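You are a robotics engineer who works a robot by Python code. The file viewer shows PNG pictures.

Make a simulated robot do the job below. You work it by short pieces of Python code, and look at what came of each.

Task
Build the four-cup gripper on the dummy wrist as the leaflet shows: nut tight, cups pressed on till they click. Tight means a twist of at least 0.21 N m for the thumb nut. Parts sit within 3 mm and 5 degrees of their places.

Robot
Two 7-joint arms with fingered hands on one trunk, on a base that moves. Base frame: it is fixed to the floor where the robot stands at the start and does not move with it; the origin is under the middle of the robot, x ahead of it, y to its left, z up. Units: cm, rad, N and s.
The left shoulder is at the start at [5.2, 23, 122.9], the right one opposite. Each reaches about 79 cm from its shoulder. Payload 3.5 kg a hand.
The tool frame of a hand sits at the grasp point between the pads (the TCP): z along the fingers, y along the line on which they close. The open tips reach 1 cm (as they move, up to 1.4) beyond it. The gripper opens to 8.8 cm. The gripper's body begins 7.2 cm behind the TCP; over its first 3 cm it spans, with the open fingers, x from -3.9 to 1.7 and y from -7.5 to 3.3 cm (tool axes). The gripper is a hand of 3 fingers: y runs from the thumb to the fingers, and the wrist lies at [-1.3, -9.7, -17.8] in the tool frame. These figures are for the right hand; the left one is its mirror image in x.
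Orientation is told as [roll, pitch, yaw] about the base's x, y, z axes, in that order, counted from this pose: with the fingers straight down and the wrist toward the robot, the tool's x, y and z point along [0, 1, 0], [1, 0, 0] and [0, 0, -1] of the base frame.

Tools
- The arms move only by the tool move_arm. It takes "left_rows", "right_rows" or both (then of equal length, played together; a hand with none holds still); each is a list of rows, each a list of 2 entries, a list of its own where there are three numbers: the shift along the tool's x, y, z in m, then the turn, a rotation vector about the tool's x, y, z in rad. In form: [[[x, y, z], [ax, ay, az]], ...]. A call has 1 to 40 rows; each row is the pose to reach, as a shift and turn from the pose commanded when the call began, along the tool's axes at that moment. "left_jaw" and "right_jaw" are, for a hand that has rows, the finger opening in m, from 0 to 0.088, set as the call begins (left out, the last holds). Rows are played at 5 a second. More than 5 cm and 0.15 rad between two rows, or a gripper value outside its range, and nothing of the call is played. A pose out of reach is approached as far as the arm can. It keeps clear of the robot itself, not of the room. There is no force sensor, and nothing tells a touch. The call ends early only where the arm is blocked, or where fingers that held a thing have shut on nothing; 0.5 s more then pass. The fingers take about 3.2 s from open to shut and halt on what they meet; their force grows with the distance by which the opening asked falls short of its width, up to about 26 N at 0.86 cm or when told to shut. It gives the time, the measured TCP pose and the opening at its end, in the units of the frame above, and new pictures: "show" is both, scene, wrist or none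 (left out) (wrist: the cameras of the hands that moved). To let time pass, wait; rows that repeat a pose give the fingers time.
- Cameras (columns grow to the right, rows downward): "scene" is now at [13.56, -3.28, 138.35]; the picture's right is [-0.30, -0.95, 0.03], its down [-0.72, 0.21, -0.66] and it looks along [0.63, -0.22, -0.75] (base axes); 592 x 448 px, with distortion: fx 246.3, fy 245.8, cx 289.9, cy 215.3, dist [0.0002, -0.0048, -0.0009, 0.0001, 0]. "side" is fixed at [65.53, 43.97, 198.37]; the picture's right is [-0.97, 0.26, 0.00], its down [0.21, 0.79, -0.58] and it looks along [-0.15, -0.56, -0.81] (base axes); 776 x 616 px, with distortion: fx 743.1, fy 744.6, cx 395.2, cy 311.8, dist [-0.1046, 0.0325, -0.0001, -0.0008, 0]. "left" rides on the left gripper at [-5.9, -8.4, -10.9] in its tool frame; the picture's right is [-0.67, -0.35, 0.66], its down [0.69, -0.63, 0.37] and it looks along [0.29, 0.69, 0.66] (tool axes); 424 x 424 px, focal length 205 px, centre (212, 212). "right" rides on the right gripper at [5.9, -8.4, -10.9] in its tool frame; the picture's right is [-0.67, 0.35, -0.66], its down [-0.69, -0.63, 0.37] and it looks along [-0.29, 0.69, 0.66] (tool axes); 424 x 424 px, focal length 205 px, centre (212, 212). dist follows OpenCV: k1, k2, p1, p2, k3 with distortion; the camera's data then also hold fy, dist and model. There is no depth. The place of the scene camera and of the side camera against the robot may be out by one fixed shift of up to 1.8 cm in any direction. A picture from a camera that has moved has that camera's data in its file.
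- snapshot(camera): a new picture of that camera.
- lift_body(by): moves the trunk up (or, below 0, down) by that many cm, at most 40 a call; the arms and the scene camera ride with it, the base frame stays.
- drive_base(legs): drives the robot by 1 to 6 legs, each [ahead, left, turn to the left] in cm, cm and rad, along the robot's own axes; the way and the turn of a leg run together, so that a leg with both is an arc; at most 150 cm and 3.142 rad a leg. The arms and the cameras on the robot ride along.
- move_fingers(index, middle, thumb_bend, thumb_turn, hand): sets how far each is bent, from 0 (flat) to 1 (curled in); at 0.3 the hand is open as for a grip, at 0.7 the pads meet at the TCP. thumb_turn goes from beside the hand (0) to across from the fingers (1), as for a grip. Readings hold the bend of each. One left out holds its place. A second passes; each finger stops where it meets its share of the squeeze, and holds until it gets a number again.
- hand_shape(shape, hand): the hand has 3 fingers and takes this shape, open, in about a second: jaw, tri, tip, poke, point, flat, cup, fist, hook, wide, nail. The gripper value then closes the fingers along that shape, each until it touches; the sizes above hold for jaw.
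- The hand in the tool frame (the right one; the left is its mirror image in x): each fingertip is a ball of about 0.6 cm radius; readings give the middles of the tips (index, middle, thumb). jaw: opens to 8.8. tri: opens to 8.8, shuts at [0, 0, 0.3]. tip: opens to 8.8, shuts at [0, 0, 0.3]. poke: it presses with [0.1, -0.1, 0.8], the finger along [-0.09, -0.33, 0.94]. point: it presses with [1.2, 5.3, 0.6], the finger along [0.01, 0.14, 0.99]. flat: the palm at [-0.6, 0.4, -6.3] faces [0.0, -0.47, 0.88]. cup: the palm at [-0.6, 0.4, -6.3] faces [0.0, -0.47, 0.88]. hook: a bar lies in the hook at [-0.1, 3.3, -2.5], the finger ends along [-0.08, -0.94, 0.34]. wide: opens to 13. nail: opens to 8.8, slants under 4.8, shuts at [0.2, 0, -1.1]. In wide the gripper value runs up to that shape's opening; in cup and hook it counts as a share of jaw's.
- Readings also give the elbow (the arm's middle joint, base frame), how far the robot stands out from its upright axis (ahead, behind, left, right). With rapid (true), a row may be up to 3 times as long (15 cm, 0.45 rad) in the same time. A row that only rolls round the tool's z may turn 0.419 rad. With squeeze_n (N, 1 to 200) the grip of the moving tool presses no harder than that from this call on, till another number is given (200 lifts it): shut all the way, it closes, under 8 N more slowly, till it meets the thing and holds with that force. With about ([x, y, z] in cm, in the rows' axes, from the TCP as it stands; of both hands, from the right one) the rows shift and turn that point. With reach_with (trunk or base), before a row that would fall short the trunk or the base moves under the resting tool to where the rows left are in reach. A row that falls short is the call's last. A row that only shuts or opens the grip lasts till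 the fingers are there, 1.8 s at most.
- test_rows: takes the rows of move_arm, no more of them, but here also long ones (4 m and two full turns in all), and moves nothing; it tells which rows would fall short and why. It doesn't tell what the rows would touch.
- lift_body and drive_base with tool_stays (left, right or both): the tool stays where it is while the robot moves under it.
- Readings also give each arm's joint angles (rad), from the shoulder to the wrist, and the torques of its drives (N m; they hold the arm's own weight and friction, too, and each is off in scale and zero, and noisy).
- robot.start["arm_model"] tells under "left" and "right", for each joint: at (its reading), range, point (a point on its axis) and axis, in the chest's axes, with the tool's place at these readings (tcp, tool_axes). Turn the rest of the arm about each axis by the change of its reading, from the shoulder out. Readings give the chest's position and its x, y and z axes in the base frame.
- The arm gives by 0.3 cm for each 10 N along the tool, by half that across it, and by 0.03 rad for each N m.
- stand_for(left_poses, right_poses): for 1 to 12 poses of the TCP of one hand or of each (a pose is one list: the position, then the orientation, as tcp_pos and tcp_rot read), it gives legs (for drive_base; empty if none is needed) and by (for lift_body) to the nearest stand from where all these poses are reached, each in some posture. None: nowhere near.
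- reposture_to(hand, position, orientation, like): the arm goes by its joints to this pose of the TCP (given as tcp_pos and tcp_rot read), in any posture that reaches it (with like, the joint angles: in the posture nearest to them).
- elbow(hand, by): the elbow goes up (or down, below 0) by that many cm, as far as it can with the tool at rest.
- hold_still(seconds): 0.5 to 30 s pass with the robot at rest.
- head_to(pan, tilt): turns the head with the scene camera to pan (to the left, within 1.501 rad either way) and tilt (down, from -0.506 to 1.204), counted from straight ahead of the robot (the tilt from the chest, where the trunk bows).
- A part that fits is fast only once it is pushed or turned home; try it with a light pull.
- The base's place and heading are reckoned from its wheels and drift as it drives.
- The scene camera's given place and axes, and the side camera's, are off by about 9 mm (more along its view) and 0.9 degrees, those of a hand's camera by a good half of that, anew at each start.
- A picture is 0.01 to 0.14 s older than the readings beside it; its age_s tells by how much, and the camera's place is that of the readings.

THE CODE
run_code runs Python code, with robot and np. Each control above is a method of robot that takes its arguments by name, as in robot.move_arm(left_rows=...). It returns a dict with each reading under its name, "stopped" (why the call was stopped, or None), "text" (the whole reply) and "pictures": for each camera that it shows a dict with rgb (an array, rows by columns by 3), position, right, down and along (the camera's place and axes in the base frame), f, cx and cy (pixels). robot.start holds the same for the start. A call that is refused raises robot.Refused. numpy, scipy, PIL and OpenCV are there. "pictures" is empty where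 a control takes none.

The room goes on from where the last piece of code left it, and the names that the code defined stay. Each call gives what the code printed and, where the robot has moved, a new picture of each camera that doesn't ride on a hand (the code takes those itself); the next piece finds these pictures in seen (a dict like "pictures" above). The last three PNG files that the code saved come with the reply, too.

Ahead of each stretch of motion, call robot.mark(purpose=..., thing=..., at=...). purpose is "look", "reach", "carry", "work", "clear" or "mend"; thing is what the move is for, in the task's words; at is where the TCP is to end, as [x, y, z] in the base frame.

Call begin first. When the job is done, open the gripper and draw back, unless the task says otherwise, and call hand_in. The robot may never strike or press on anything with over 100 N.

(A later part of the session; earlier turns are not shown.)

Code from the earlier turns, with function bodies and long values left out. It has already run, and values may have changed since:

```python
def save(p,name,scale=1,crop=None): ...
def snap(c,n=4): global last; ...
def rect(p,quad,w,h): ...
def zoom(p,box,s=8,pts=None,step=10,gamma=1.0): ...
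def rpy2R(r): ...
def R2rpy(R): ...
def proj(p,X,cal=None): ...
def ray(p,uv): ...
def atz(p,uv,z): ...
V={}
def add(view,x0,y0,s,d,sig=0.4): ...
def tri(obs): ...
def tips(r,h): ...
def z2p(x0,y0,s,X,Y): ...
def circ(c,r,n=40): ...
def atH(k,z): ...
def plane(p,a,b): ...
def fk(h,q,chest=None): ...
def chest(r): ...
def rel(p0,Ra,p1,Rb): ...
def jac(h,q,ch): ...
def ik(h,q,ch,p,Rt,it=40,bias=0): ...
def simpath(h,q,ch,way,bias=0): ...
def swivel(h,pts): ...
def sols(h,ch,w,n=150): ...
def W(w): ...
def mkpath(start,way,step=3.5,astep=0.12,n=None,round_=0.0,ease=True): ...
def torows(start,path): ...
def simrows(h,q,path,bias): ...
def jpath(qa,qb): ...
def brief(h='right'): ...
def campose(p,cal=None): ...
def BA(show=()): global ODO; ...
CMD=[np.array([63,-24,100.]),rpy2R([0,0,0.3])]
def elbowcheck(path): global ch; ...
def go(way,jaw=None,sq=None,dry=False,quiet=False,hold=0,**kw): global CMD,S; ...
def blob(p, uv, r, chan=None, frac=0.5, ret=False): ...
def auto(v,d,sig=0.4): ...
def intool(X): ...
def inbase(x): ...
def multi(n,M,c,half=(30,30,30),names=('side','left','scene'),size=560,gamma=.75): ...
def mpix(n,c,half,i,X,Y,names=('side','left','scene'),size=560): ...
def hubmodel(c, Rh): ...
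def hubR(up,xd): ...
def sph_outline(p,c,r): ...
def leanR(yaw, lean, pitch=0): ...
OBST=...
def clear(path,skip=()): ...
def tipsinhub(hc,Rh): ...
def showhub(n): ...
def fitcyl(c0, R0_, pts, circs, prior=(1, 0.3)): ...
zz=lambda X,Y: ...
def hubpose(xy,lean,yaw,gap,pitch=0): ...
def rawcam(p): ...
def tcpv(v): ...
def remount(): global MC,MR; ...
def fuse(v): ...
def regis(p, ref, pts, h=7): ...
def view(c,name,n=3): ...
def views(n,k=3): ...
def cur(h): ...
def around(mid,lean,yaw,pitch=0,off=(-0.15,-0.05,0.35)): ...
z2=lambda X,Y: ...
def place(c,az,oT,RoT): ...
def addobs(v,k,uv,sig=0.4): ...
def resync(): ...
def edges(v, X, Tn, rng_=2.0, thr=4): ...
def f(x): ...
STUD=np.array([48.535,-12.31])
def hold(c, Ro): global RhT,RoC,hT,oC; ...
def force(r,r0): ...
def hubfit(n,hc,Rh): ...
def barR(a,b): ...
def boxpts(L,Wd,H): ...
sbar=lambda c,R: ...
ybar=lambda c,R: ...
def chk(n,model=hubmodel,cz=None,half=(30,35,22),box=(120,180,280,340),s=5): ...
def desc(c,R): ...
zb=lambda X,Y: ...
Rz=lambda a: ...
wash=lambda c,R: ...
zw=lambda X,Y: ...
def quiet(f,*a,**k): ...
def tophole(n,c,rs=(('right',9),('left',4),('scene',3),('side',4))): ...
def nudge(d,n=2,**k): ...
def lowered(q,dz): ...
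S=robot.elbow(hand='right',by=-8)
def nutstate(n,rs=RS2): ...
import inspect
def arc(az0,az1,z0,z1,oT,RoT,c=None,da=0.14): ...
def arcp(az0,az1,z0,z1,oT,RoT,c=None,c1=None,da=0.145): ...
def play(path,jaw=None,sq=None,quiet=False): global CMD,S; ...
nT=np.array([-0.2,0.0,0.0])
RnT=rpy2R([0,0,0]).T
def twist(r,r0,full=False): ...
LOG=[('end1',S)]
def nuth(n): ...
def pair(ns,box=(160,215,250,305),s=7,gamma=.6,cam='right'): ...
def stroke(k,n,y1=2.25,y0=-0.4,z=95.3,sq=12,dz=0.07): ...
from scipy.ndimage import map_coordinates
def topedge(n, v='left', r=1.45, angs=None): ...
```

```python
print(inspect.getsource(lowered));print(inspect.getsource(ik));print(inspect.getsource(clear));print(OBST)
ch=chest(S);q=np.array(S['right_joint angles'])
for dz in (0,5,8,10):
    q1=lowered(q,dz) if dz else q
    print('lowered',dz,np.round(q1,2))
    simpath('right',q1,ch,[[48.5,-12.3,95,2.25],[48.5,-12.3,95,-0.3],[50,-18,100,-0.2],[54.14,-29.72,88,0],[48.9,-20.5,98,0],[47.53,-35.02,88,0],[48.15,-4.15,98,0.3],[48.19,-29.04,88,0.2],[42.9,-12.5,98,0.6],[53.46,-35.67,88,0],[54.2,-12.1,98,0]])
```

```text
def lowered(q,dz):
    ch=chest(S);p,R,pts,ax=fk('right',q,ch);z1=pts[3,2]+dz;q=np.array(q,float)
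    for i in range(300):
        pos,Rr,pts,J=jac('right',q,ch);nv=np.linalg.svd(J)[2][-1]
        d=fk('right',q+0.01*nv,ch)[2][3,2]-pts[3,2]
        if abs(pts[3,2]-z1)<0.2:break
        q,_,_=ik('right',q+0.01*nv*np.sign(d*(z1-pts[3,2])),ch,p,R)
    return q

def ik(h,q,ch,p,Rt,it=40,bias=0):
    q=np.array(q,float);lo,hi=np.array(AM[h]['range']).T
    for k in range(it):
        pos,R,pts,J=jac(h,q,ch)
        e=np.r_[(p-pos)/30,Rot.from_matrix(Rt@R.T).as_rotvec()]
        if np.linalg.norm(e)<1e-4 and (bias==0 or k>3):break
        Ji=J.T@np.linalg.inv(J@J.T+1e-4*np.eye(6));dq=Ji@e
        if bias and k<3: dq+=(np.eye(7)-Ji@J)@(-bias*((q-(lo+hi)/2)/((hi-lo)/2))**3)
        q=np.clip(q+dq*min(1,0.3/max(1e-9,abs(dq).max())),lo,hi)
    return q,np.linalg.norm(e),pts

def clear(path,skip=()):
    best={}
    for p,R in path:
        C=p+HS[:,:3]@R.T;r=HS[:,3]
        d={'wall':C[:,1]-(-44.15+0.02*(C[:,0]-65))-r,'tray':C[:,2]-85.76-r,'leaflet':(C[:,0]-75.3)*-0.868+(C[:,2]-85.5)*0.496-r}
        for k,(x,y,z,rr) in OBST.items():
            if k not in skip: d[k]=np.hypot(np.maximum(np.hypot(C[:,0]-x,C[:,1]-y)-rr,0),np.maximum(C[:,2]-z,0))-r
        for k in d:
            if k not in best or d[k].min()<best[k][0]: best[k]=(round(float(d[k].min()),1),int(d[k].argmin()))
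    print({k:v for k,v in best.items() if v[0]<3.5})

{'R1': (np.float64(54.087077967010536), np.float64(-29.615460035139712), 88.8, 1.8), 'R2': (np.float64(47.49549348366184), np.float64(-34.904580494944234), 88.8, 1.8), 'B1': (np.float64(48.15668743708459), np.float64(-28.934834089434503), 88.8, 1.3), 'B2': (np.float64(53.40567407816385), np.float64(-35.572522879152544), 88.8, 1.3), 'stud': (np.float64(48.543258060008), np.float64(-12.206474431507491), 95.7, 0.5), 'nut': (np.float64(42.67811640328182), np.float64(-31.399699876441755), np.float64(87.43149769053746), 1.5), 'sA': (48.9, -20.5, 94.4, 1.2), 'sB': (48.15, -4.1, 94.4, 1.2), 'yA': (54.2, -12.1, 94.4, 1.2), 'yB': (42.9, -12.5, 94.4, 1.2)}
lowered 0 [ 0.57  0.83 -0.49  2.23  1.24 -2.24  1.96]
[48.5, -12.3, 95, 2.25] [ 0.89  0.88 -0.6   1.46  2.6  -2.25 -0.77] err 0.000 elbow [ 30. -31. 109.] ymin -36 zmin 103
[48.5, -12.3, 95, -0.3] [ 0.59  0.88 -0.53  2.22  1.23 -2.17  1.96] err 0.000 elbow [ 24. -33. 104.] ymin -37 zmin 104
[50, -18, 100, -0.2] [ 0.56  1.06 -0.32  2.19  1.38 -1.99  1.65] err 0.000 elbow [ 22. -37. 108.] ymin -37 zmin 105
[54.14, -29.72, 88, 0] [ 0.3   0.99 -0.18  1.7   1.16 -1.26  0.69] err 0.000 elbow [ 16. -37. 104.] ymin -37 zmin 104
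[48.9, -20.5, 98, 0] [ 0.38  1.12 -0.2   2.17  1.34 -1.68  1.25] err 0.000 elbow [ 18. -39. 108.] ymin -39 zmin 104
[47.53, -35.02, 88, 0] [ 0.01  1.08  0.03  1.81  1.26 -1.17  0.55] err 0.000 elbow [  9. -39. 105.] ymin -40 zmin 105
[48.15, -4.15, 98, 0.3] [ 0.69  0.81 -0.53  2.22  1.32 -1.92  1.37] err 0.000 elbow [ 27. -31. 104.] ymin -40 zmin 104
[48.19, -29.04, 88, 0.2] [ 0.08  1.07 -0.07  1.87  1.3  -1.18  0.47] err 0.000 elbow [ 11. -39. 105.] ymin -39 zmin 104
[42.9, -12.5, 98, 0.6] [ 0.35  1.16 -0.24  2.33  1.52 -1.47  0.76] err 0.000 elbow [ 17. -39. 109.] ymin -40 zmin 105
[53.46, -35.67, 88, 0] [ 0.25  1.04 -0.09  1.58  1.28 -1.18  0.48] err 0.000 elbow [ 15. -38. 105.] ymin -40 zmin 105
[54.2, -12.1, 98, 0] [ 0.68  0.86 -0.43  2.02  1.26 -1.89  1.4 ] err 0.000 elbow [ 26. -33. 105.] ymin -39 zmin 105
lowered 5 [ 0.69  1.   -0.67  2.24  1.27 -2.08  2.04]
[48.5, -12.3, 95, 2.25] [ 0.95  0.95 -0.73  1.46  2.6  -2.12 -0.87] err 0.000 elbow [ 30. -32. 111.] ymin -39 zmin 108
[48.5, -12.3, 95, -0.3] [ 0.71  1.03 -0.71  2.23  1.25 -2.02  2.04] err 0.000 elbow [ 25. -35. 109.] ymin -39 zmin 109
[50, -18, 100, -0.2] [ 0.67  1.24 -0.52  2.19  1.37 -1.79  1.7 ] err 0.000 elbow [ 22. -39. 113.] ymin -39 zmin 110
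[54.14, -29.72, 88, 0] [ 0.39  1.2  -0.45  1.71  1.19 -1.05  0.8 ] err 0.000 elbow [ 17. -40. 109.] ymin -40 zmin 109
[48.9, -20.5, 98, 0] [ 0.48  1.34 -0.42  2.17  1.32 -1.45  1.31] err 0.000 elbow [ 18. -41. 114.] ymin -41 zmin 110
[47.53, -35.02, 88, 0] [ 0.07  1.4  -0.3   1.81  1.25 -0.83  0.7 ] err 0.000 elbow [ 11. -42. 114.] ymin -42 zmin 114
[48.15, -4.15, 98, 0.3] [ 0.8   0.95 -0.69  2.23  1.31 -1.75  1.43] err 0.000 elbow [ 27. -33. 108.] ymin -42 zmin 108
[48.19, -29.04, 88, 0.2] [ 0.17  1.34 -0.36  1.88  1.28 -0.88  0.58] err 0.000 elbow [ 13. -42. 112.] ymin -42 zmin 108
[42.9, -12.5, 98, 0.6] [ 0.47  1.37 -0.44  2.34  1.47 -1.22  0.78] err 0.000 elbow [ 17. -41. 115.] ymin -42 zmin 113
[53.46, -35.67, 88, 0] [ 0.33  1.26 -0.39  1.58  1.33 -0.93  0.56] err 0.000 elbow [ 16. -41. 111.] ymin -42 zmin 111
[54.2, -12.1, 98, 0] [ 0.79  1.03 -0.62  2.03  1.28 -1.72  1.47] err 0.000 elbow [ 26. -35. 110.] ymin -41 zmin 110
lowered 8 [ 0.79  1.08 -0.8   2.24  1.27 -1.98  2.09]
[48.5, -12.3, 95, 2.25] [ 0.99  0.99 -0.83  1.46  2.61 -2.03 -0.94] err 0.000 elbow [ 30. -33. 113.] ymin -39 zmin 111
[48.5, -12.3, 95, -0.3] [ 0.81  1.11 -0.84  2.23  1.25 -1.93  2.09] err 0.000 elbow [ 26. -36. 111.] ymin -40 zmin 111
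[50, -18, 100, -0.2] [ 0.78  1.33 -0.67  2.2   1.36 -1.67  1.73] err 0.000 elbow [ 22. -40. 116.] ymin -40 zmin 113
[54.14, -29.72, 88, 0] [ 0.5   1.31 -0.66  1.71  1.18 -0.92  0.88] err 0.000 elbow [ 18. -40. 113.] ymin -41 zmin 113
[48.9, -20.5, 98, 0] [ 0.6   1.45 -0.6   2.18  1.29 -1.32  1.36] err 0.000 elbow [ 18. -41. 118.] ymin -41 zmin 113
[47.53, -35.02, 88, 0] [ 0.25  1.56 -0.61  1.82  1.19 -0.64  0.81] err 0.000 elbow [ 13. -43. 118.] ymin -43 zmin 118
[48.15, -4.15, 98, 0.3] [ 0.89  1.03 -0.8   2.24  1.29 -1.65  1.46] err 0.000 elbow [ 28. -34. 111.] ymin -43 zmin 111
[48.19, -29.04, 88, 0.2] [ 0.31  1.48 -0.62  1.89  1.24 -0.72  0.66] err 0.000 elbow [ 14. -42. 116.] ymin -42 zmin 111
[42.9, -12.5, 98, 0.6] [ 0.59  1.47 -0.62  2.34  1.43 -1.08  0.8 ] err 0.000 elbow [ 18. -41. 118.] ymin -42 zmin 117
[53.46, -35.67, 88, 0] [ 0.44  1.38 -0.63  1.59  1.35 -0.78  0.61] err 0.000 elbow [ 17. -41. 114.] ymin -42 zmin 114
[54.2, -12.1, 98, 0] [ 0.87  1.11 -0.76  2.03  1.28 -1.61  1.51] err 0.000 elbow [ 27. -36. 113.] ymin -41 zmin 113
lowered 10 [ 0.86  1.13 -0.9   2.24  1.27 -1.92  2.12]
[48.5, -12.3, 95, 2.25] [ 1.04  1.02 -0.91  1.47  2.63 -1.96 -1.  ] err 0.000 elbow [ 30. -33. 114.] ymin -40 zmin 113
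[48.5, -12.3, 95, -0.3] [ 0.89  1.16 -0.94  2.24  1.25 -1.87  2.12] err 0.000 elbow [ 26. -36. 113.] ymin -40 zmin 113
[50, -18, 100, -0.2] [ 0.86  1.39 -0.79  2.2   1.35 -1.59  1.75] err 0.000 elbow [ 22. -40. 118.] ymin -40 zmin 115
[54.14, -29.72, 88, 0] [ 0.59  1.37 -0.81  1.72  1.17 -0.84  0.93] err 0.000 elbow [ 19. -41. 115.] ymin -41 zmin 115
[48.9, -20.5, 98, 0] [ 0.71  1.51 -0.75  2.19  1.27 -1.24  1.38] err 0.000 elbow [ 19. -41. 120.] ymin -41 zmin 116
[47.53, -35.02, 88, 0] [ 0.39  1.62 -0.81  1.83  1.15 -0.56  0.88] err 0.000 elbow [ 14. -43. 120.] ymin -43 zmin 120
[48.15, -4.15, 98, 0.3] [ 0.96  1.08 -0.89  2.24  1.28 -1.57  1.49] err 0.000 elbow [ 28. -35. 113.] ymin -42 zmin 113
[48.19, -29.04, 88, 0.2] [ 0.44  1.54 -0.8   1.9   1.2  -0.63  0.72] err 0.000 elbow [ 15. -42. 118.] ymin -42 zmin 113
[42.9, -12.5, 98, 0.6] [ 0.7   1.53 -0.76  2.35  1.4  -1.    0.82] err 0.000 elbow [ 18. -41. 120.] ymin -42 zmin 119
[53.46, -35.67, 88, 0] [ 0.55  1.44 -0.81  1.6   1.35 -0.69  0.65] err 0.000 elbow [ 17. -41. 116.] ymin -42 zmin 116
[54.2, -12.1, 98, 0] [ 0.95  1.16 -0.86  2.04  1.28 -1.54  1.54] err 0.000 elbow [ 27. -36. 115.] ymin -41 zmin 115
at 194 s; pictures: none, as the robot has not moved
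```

```python
for dz in (-6,-8,-10):
    q1=lowered(q,dz)
    print('lowered',dz,np.round(q1,2),np.round(fk('right',q1,ch)[2][3],1))
    simpath('right',q1,ch,[[48.5,-12.3,95,2.25],[48.5,-12.3,95,-0.3],[50,-18,100,-0.2],[54.14,-29.72,88,0],[48.9,-20.5,98,0],[47.53,-35.02,88,0],[48.15,-4.15,98,0.3],[48.19,-29.04,88,0.2],[42.9,-12.5,98,0.6],[53.46,-35.67,88,0],[54.2,-12.1,98,0]])
```

```text
lowered -6 [ 0.46  0.56 -0.28  2.22  1.16 -2.42  1.78] [ 21.8 -26.9  96.8]
[48.5, -12.3, 95, 2.25] [ 0.84  0.8  -0.47  1.46  2.62 -2.41 -0.64] err 0.000 elbow [ 30. -30. 107.] ymin -33 zmin 97
[48.5, -12.3, 95, -0.3] [ 0.47  0.64 -0.33  2.21  1.17 -2.35  1.81] err 0.000 elbow [ 22. -29.  98.] ymin -33 zmin 98
[50, -18, 100, -0.2] [ 0.49  0.79 -0.12  2.18  1.37 -2.26  1.57] err 0.000 elbow [ 22. -32. 102.] ymin -32 zmin 99
[54.14, -29.72, 88, 0] [ 0.28  0.76  0.05  1.7   1.11 -1.47  0.57] err 0.000 elbow [ 17. -33.  99.] ymin -34 zmin 99
[48.9, -20.5, 98, 0] [ 0.34  0.85 -0.01  2.17  1.34 -1.96  1.17] err 0.000 elbow [ 18. -35. 101.] ymin -35 zmin 99
[47.53, -35.02, 88, 0] [ 0.05  0.78  0.25  1.81  1.23 -1.47  0.44] err 0.000 elbow [ 10. -35.  99.] ymin -37 zmin 99
[48.15, -4.15, 98, 0.3] [ 0.59  0.6  -0.36  2.22  1.31 -2.13  1.29] err 0.000 elbow [ 25. -27.  99.] ymin -36 zmin 98
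[48.19, -29.04, 88, 0.2] [ 0.09  0.78  0.15  1.87  1.28 -1.48  0.37] err 0.000 elbow [ 11. -34.  99.] ymin -35 zmin 98
[42.9, -12.5, 98, 0.6] [ 0.3   0.91 -0.08  2.33  1.58 -1.77  0.75] err 0.000 elbow [ 17. -36. 102.] ymin -36 zmin 99
[53.46, -35.67, 88, 0] [ 0.26  0.79  0.17  1.58  1.2  -1.44  0.38] err 0.000 elbow [ 16. -34. 100.] ymin -37 zmin 100
[54.2, -12.1, 98, 0] [ 0.59  0.6  -0.2   2.02  1.2  -2.11  1.28] err 0.000 elbow [ 25. -27. 100.] ymin -36 zmin 99
lowered -8 [ 0.43  0.44 -0.21  2.22  1.09 -2.46  1.67] [ 21.1 -23.9  94.9]
[48.5, -12.3, 95, 2.25] [ 0.82  0.77 -0.43  1.45  2.63 -2.48 -0.59] err 0.000 elbow [ 30. -30. 106.] ymin -31 zmin 95
[48.5, -12.3, 95, -0.3] [ 0.44  0.52 -0.25  2.21  1.11 -2.41  1.72] err 0.000 elbow [ 21. -26.  96.] ymin -31 zmin 96
[50, -18, 100, -0.2] [ 0.48  0.65 -0.04  2.18  1.35 -2.38  1.53] err 0.000 elbow [ 22. -30.  99.] ymin -30 zmin 97
[54.14, -29.72, 88, 0] [ 0.29  0.67  0.12  1.7   1.09 -1.54  0.53] err 0.000 elbow [ 17. -31.  98.] ymin -32 zmin 97
[48.9, -20.5, 98, 0] [ 0.34  0.74  0.05  2.17  1.34 -2.06  1.13] err 0.000 elbow [ 18. -32.  99.] ymin -32 zmin 98
[47.53, -35.02, 88, 0] [ 0.08  0.69  0.32  1.81  1.21 -1.56  0.4 ] err 0.000 elbow [ 11. -33.  97.] ymin -36 zmin 97
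[48.15, -4.15, 98, 0.3] [ 0.56  0.5  -0.29  2.22  1.3  -2.22  1.25] err 0.000 elbow [ 25. -25.  97.] ymin -35 zmin 96
[48.19, -29.04, 88, 0.2] [ 0.11  0.68  0.22  1.88  1.27 -1.58  0.34] err 0.000 elbow [ 12. -32.  97.] ymin -33 zmin 96
[42.9, -12.5, 98, 0.6] [ 0.29  0.82 -0.03  2.33  1.6  -1.89  0.75] err 0.000 elbow [ 17. -34. 100.] ymin -34 zmin 97
[53.46, -35.67, 88, 0] [ 0.28  0.7   0.25  1.58  1.17 -1.52  0.34] err 0.000 elbow [ 16. -32.  98.] ymin -37 zmin 98
[54.2, -12.1, 98, 0] [ 0.57  0.48 -0.11  2.01  1.16 -2.2   1.22] err 0.000 elbow [ 25. -25.  98.] ymin -35 zmin 97
lowered -10 [ 0.4   0.25 -0.1   2.22  0.95 -2.48  1.48] [ 20.3 -19.   92.9]
[48.5, -12.3, 95, 2.25] [ 0.8   0.73 -0.36  1.45  2.66 -2.59 -0.5 ] err 0.000 elbow [ 30. -29. 105.] ymin -29 zmin 93
[48.5, -12.3, 95, -0.3] [ 0.4   0.31 -0.13  2.21  0.97 -2.45  1.52] err 0.000 elbow [ 20. -21.  93.] ymin -29 zmin 93
[50, -18, 100, -0.2] [ 0.49  0.39  0.12  2.18  1.27 -2.57  1.4 ] err 0.000 elbow [ 23. -23.  96.] ymin -23 zmin 94
[54.14, -29.72, 88, 0] [ 0.31  0.56  0.23  1.7   1.05 -1.63  0.46] err 0.000 elbow [ 18. -29.  96.] ymin -31 zmin 95
[48.9, -20.5, 98, 0] [ 0.36  0.56  0.15  2.17  1.32 -2.22  1.08] err 0.000 elbow [ 19. -28.  96.] ymin -30 zmin 96
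[47.53, -35.02, 88, 0] [ 0.13  0.56  0.42  1.82  1.18 -1.69  0.34] err 0.000 elbow [ 12. -30.  95.] ymin -36 zmin 95
[48.15, -4.15, 98, 0.3] [ 0.52  0.34 -0.19  2.21  1.27 -2.35  1.17] err 0.000 elbow [ 24. -21.  95.] ymin -35 zmin 94
[48.19, -29.04, 88, 0.2] [ 0.15  0.54  0.32  1.88  1.25 -1.72  0.28] err 0.000 elbow [ 13. -29.  95.] ymin -32 zmin 94
[42.9, -12.5, 98, 0.6] [ 0.29  0.68  0.03  2.33  1.63 -2.06  0.76] err 0.000 elbow [ 17. -31.  98.] ymin -31 zmin 95
[53.46, -35.67, 88, 0] [ 0.32  0.58  0.37  1.58  1.11 -1.62  0.27] err 0.000 elbow [ 18. -30.  97.] ymin -37 zmin 96
[54.2, -12.1, 98, 0] [ 0.56  0.3   0.02  2.01  1.07 -2.3   1.09] err 0.000 elbow [ 25. -20.  96.] ymin -35 zmin 95
at 194 s; pictures: none, as the robot has not moved
```

```python
stroke(8,77,y0=-0.3,z=95.13,sq=14)
for n in(74,76,77,79):print(n,topedge(n),topedge(n,'side'))
```

```text
elbow y min -36.6 (worst -39.6) wrist y -22.1 elbow z 102.8 swivel end 66 err 0.000 q [ 0.89  0.89 -0.61  1.47  2.6  -2.24 -0.78]
  err [ 0.206 -0.051 -0.02 ] [ 0.001  0.004 -0.   ] 4.01 [8.59, 6.65, 5.45, 2.29, -0.44, -0.12, 0.02]
applied F [ 4.541 -2.459 -0.915] Mz -0.007 sd [1.011 0.392 1.022 0.058] dt [ 0.15  0.43  1.26 -1.41 -0.82 -0.47  0.01] axz [ 0.295 -0.439 -0.581  0.811  0.407  0.085 -0.798]
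[('left', array([271.75,  67.78]), np.float64(95.469)), ('side', array([411.14, 393.93]), np.float64(95.718))]
  err [ 0.021 -0.174  0.07 ] [ 0.004 -0.    -0.002] 4.03 [12.17, 7.65, 6.21, 1.59, 0.17, 0.18, 0.03]
[29.43, -31.65, 109.32] [0.871, 0.895, -0.586, 1.492, 2.599, -2.243, -0.759]
elbow y min -36.9 (worst -39.6) wrist y -22.1 elbow z 104.1 swivel end 60 err 0.000 q [ 0.6   0.89 -0.54  2.22  1.24 -2.17  1.97]
  err [ 0.011 -0.164  0.11 ] [ 0.004 -0.002 -0.002] 2.57 [12.6, 8.04, 6.61, 1.4, 0.04, 0.14, 0.01]
[[0.47, 1.84, 0.26], [-0.95, 2.0, 0.25], [0.0, -1.65, 0.27]]
stopped None | t 204.9 pos [48.59, -12.06, 95.23] rot [0.009, 0.002, -0.305] open 2.29 tips [[0.5, 1.58, 0.42], [-0.9, 1.82, 0.24], [0.05, -1.78, 0.23]]
  q [0.572, 0.852, -0.504, 2.232, 1.243, -2.215, 1.969] tau [10.23, 7.54, 6.89, 1.29, -1.41, -0.79, 0.01] elbow [23.64, -32.93, 103.12] chest [3.64, 11.21, 120.09] out [49.3, 25.1, 45.9, 51.5]
  !! right joints allow a turn about the tool's z of: [0.349, -5.585]
  err [-0.004  0.059  0.17 ] [ 0.009 -0.001 -0.005] 2.29 
applied F [-1.008 -0.654  2.472] Mz 0.009 sd [1.002 0.394 1.021 0.057] dt [ 1.49  0.46  0.18  0.41 -0.15 -0.2  -0.02] axz [ 0.295 -0.444 -0.566  0.823  0.389  0.085 -0.798]
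[('left', array([271.63,  68.02]), np.float64(95.414)), ('side', array([411.59, 394.25]), np.float64(95.619))]
74 95.462 95.503
76 95.421 95.515
77 95.411 95.49
79 95.391 95.476
at 205 s; pictures: scene, side, a.png, b.png
```

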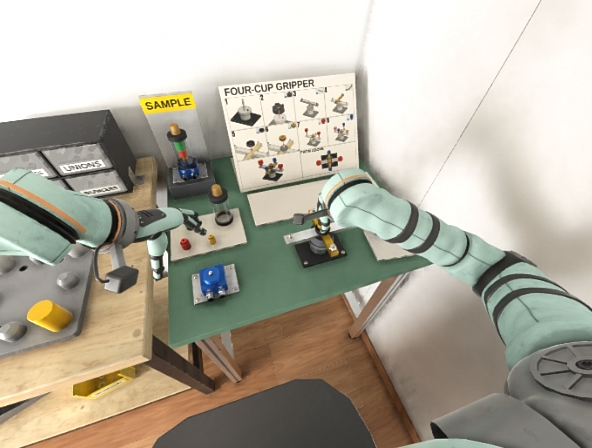

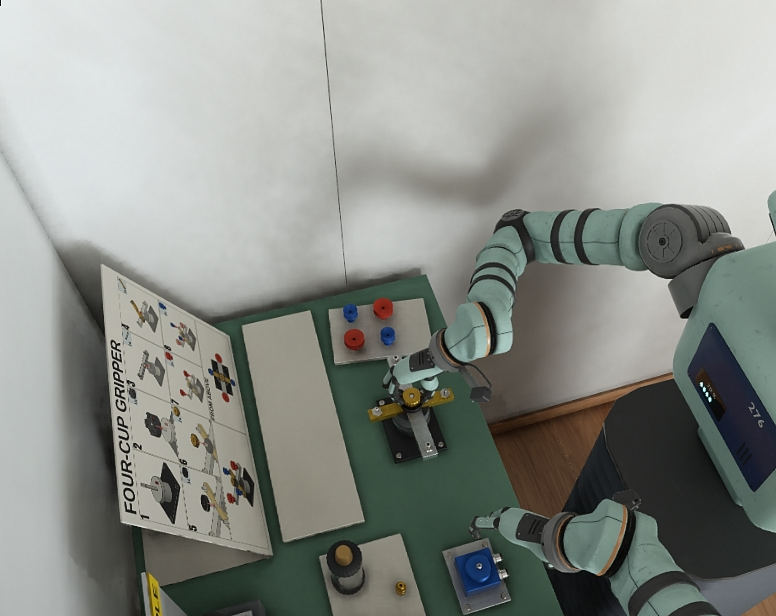

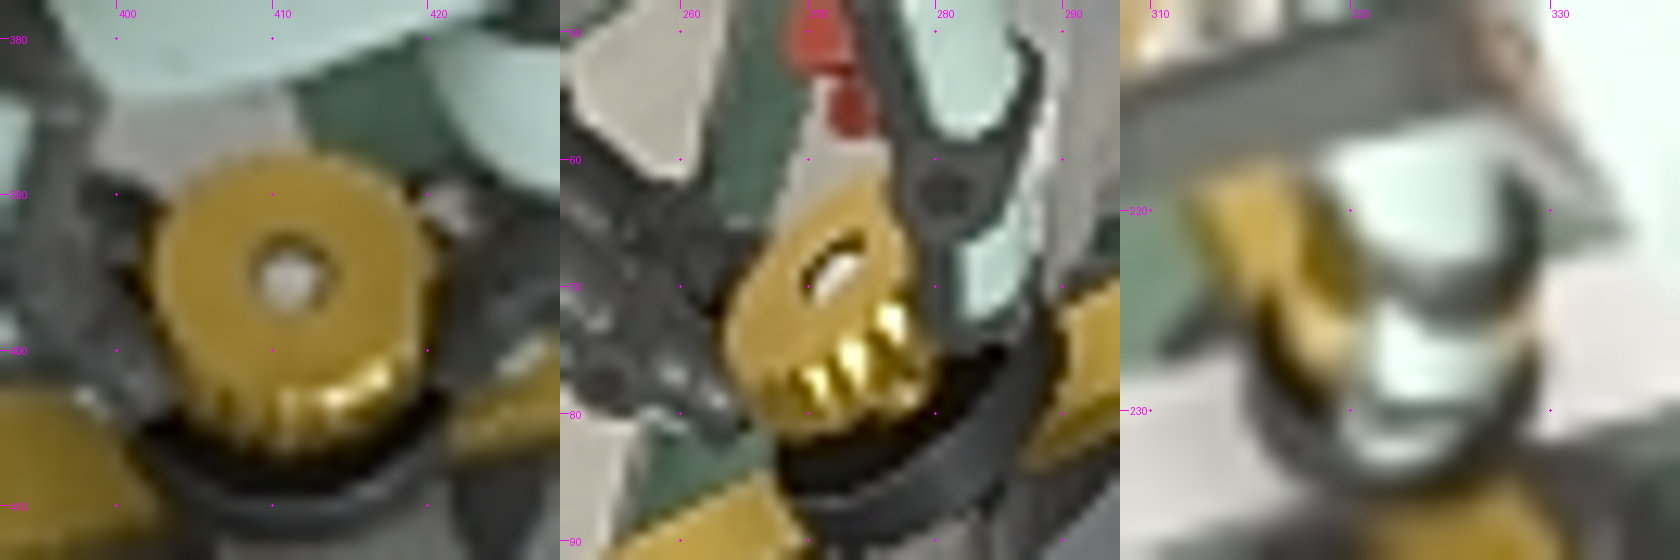

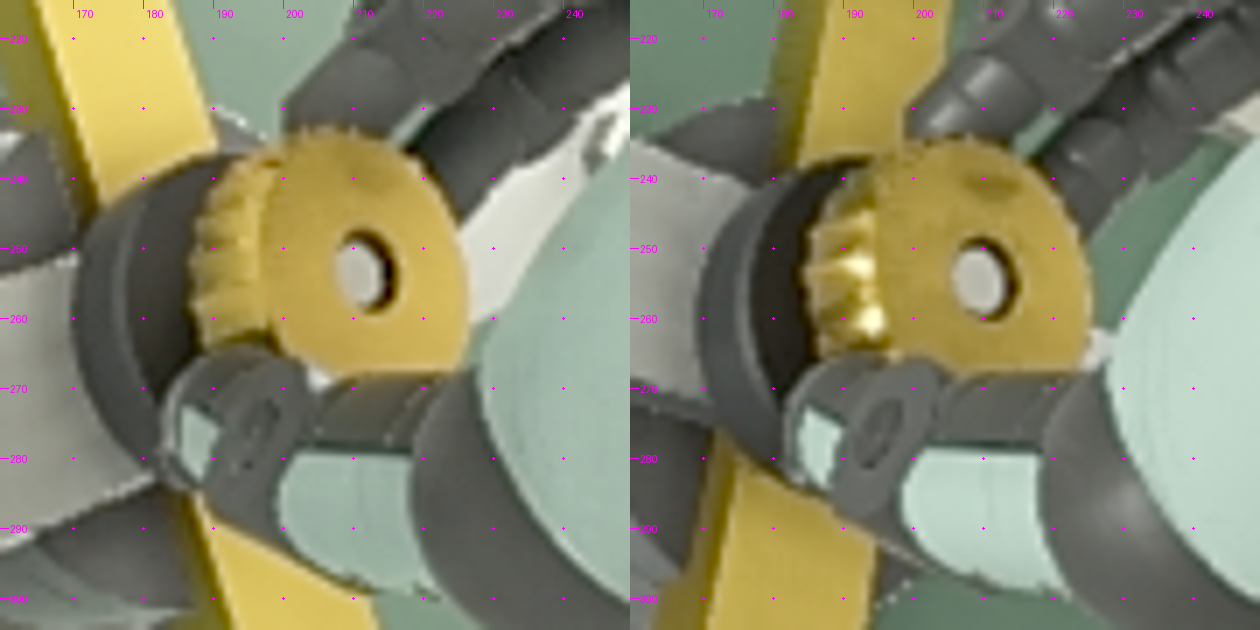

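```python
def stroke(k,n,y1=2.25,y0=-0.4,z=95.3,sq=12,dz=0.07,el=None):
    global S
    ya=R2rpy(CMD[1])[2]
    pb=arcp(ya,y1,CMD[0][2],z,nT,RnT)
    robot.mark(purpose='work',thing='thumb nut',at=[float(v) for v in pb[-1][0]])
    Sg=S;play([tuple(CMD)],jaw=4.0,quiet=True);LOG.append(('open%d'%(k-1),S));twist(Sg,S)
    nuth(n)
    if el: S=robot.elbow(hand='right',by=el);brief()
    o=elbowcheck(pb)
    assert o[:,0].min()>-37 and o[:,5].max()<1e-3
    t=robot.test_rows(right_rows=torows(CMD,pb))['text'].split('\n')[0];assert t.startswith('every'),t
    play(pb,quiet=True);print(S['right_elbow'],S['right_joint angles'])
    assert not S['stopped'] and np.linalg.norm(cur('right')[0]-CMD[0])<.35
    pa=arcp(y1,y0,z,z-dz,nT,RnT);o=elbowcheck(pa)
    assert o[:,0].min()>-37.5 and o[:,5].max()<1e-3
    t=robot.test_rows(right_rows=torows(CMD,pa))['text'].split('\n')[0];assert t.startswith('every'),t
    robot.mark(purpose='work',thing='thumb nut',at=[float(v) for v in pa[-1][0]])
    play([tuple(CMD)],jaw=1.5,sq=sq,quiet=True);LOG.append(('grip%d'%k,S));print(S['right_fingertips'])
    view('right','right%d'%(n+1),2)
    play(pa);LOG.append(('end%d'%k,S));twist(S,Sg)
    nuth(n+2)
    multi(n+2,None,[*STUD,95],(18,22,14)).save('a.png');pair((n+1,n+2)).save('b.png')
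stroke(9,80,y0=-0.35,z=95.1,sq=14,el=-10,dz=0.04)
for n in(77,79,80,82):print(n,topedge(n),topedge(n,'side'))
```

```text
err [-0.024  0.049 -0.08 ] [ 0.002  0.    -0.004] 3.98 [8.76, 6.26, 5.6, 2.08, -0.49, -0.09, 0.01]
applied F [ 2.561 -3.265  1.975] Mz -0.031 sd [1.002 0.394 1.021 0.057] dt [ 1.47  1.28  1.29 -0.79 -0.92 -0.7   0.  ] axz [ 0.295 -0.444 -0.566  0.823  0.389  0.085 -0.798]
[('left', array([271.49,  68.31]), np.float64(95.415)), ('side', array([411.52, 394.22]), np.float64(95.629))]
stopped None | t 207.4 pos [48.57, -12.05, 94.98] rot [0.0, 0.001, -0.3] open 3.98 tips [[0.49, 2.53, 0.26], [-0.91, 2.56, 0.27], [-0.05, -2.61, 0.22]]
  q [0.398, 0.312, -0.131, 2.22, 0.986, -2.471, 1.539] tau [8.48, 3.78, 2.8, 3.4, -0.32, -0.01, 0.04] elbow [20.47, -20.67, 93.39] chest [3.73, 11.18, 120.24] out [49.9, 25.1, 45.9, 38.1]
elbow y min -30.2 (worst -39.5) wrist y -22.1 elbow z 94.0 swivel end 53 err 0.000 q [ 0.81  0.76 -0.4   1.46  2.64 -2.52 -0.56]
  err [ 0.051  0.016 -0.1  ] [ 0.005  0.    -0.004] 3.98 [12.12, 8.05, 5.89, 2.3, 0.16, 0.28, 0.02]
[29.73, -30.55, 106.87] [0.827, 0.815, -0.466, 1.484, 2.623, -2.407, -0.63]
elbow y min -33.1 (worst -39.7) wrist y -22.1 elbow z 98.1 swivel end 42 err 0.000 q [ 0.49  0.62 -0.35  2.21  1.18 -2.41  1.9 ]
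  err [ 0.051 -0.004 -0.11 ] [ 0.004 -0.    -0.006] 2.36 [12.04, 7.75, 6.08, 2.54, 0.32, 0.39, 0.04]
[[0.44, 1.79, 0.32], [-1.0, 1.78, 0.29], [-0.02, -1.78, 0.2]]
stopped None | t 216.8 pos [48.53, -12.06, 95.02] rot [0.007, 0.0, -0.355] open 2.37 tips [[0.68, 1.58, 0.35], [-0.92, 1.65, 0.22], [-0.14, -1.88, 0.21]]
  q [0.471, 0.595, -0.326, 2.218, 1.173, -2.435, 1.89] tau [11.24, 6.03, 6.26, 3.18, -1.48, -0.59, 0.1] elbow [21.99, -27.88, 97.54] chest [3.64, 11.23, 120.04] out [49.2, 25.1, 45.8, 46.1]
  !! right joints allow a turn about the tool's z of: [0.175, -5.585]
  err [-0.074  0.062 -0.04 ] [ 0.007 -0.002 -0.005] 2.37 
applied F [-1.701  1.73   4.37 ] Mz -0.070 sd [1.179 0.351 1.02  0.059] dt [ 1.01 -1.51 -0.63  1.89 -0.07  0.2   0.09] axz [ 0.295 -0.356 -0.762  0.626  0.591  0.099 -0.797]
[('left', array([271.42,  68.46]), np.float64(95.364)), ('side', array([411.63, 394.4 ]), np.float64(95.573))]
77 95.411 95.49
79 95.391 95.476
80 95.37 95.455
82 95.348 95.456
at 217 s; pictures: scene, side, a.png, b.png
```

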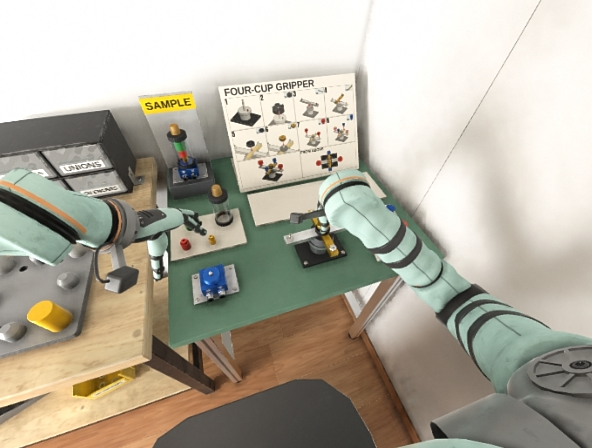

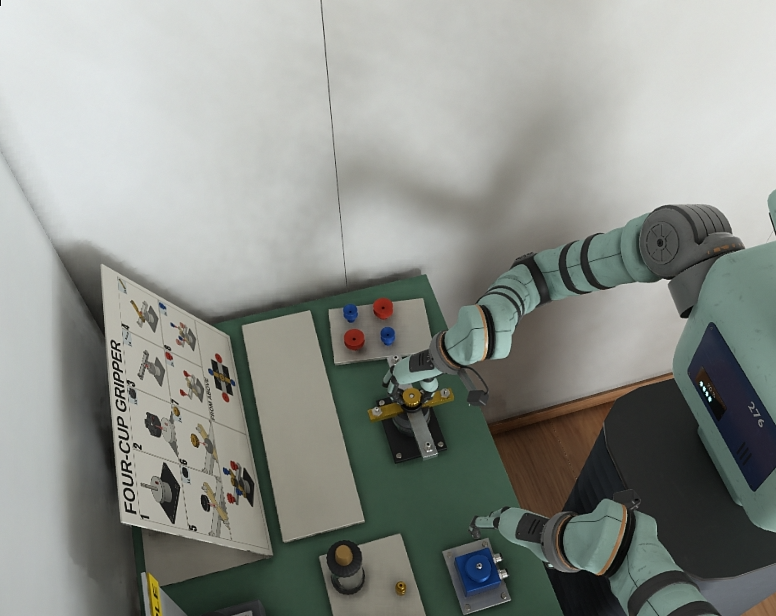

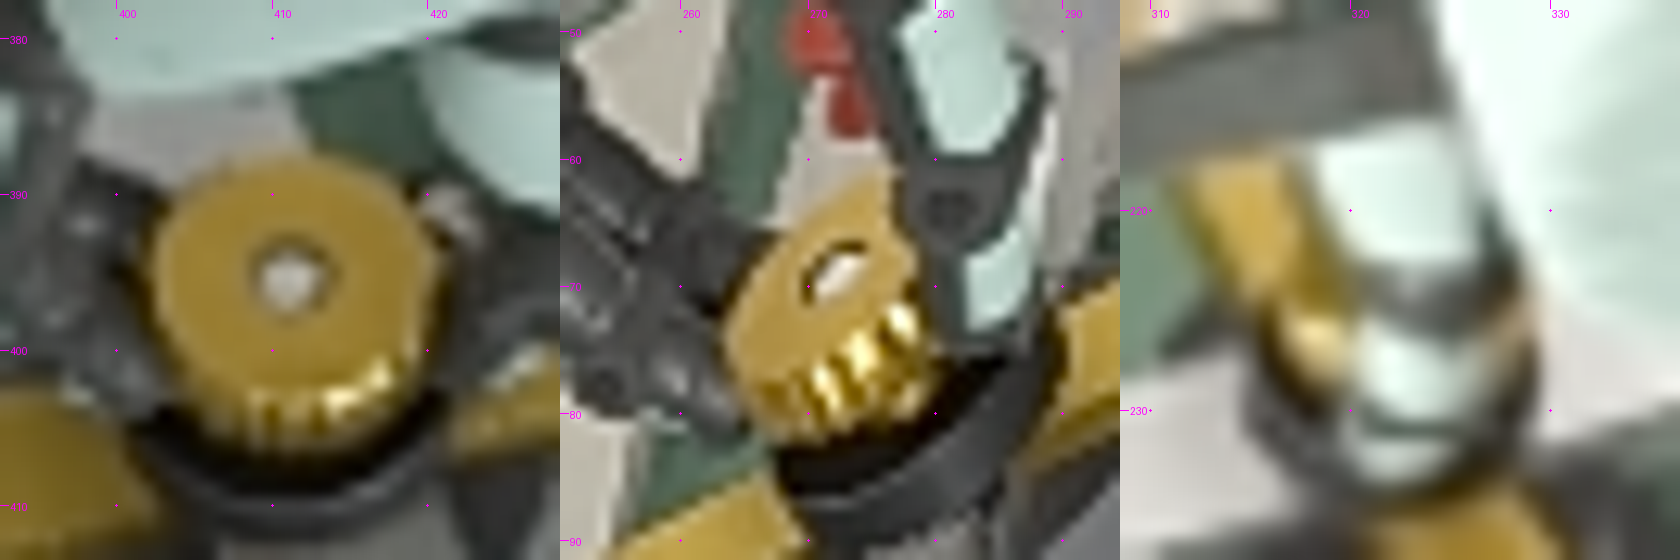

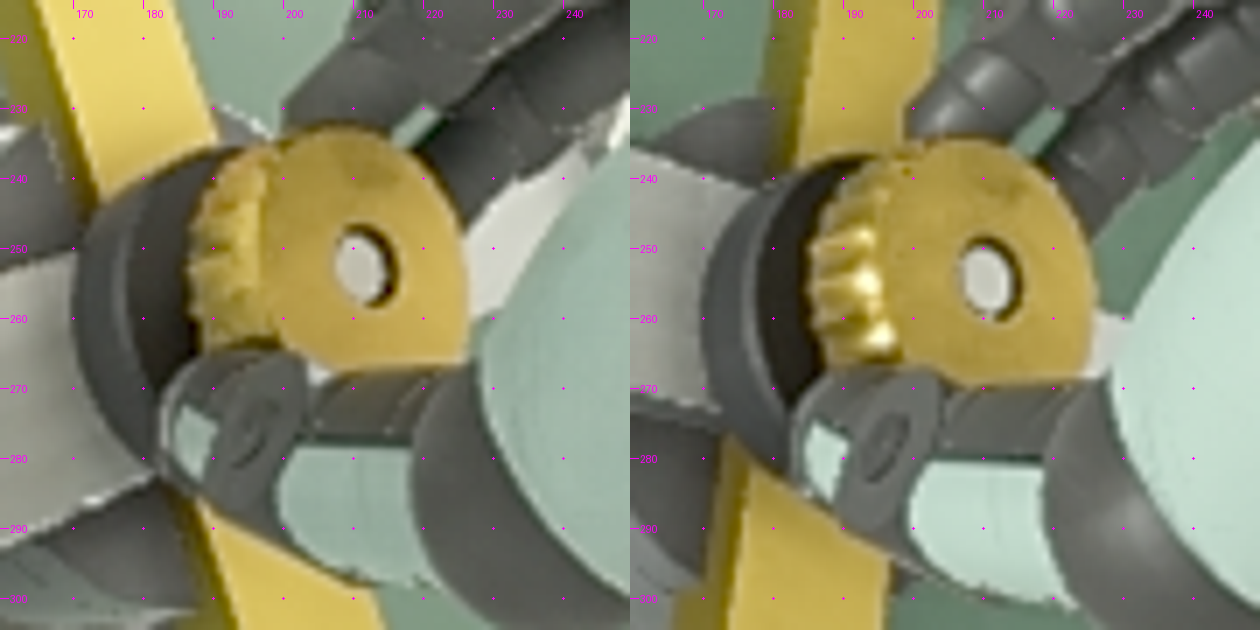

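```python
stroke(10,83,y0=-0.35,z=95.1,sq=14,dz=0.03)
for n in(80,82,83,85):print(n,topedge(n),topedge(n,'side'))
```

```text
err [ 0.006  0.042 -0.04 ] [ 0.004  0.001 -0.   ] 4.01 [8.29, 4.98, 4.42, 2.78, -0.42, -0.1, 0.02]
applied F [ 3.27  -2.251  4.967] Mz -0.060 sd [1.179 0.351 1.02  0.059] dt [ 2.95  1.05  1.84  0.4  -1.06 -0.49  0.08] axz [ 0.295 -0.356 -0.762  0.626  0.591  0.099 -0.797]
[('left', array([271.51,  68.41]), np.float64(95.386)), ('side', array([411.61, 394.4 ]), np.float64(95.573))]
elbow y min -33.9 (worst -39.6) wrist y -22.1 elbow z 98.1 swivel end 60 err 0.000 q [ 0.85  0.84 -0.51  1.46  2.61 -2.36 -0.69]
  err [ 0.111 -0.074 -0.08 ] [-0.001 -0.002  0.004] 4.01 [12.34, 8.12, 6.09, 2.12, 0.2, 0.18, 0.01]
[29.44, -30.85, 107.56] [0.84, 0.836, -0.497, 1.48, 2.613, -2.367, -0.672]
elbow y min -34.2 (worst -39.6) wrist y -22.1 elbow z 99.8 swivel end 48 err 0.000 q [ 0.52  0.71 -0.41  2.21  1.22 -2.36  1.95]
  err [ 0.001 -0.144 -0.19 ] [-0.002 -0.003  0.002] 2.58 [12.58, 7.21, 5.78, 1.66, 0.14, 0.14, 0.03]
[[0.46, 1.8, 0.32], [-1.01, 1.87, 0.38], [0.02, -1.68, 0.15]]
stopped None | t 228.0 pos [48.59, -11.99, 94.94] rot [0.007, -0.001, -0.353] open 2.52 tips [[0.68, 1.69, 0.34], [-1.02, 1.87, 0.17], [-0.06, -1.76, 0.15]]
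  q [0.489, 0.646, -0.361, 2.224, 1.199, -2.412, 1.932] tau [10.45, 6.31, 6.17, 2.19, -1.38, -0.66, 0.09] elbow [22.53, -28.67, 98.51] chest [3.71, 11.13, 120.07] out [49.2, 25.1, 45.9, 47.3]
  !! right joints allow a turn about the tool's z of: [0.175, -5.585]
  err [-0.014  0.132 -0.13 ] [ 0.006 -0.003 -0.003] 2.52 
applied F [ 0.502 -0.67  -2.739] Mz -0.016 sd [1.153 0.364 1.02  0.059] dt [-0.79  0.28 -0.09 -0.99  0.1  -0.07 -0.01] axz [ 0.295 -0.372 -0.728  0.671  0.557  0.094 -0.796]
[('left', array([271.47,  68.71]), np.float64(95.328)), ('side', array([411.71, 394.56]), np.float64(95.522))]
80 95.37 95.455
82 95.348 95.456
83 95.346 95.439
85 95.307 95.453
at 228 s; pictures: scene, side, a.png, b.png
```

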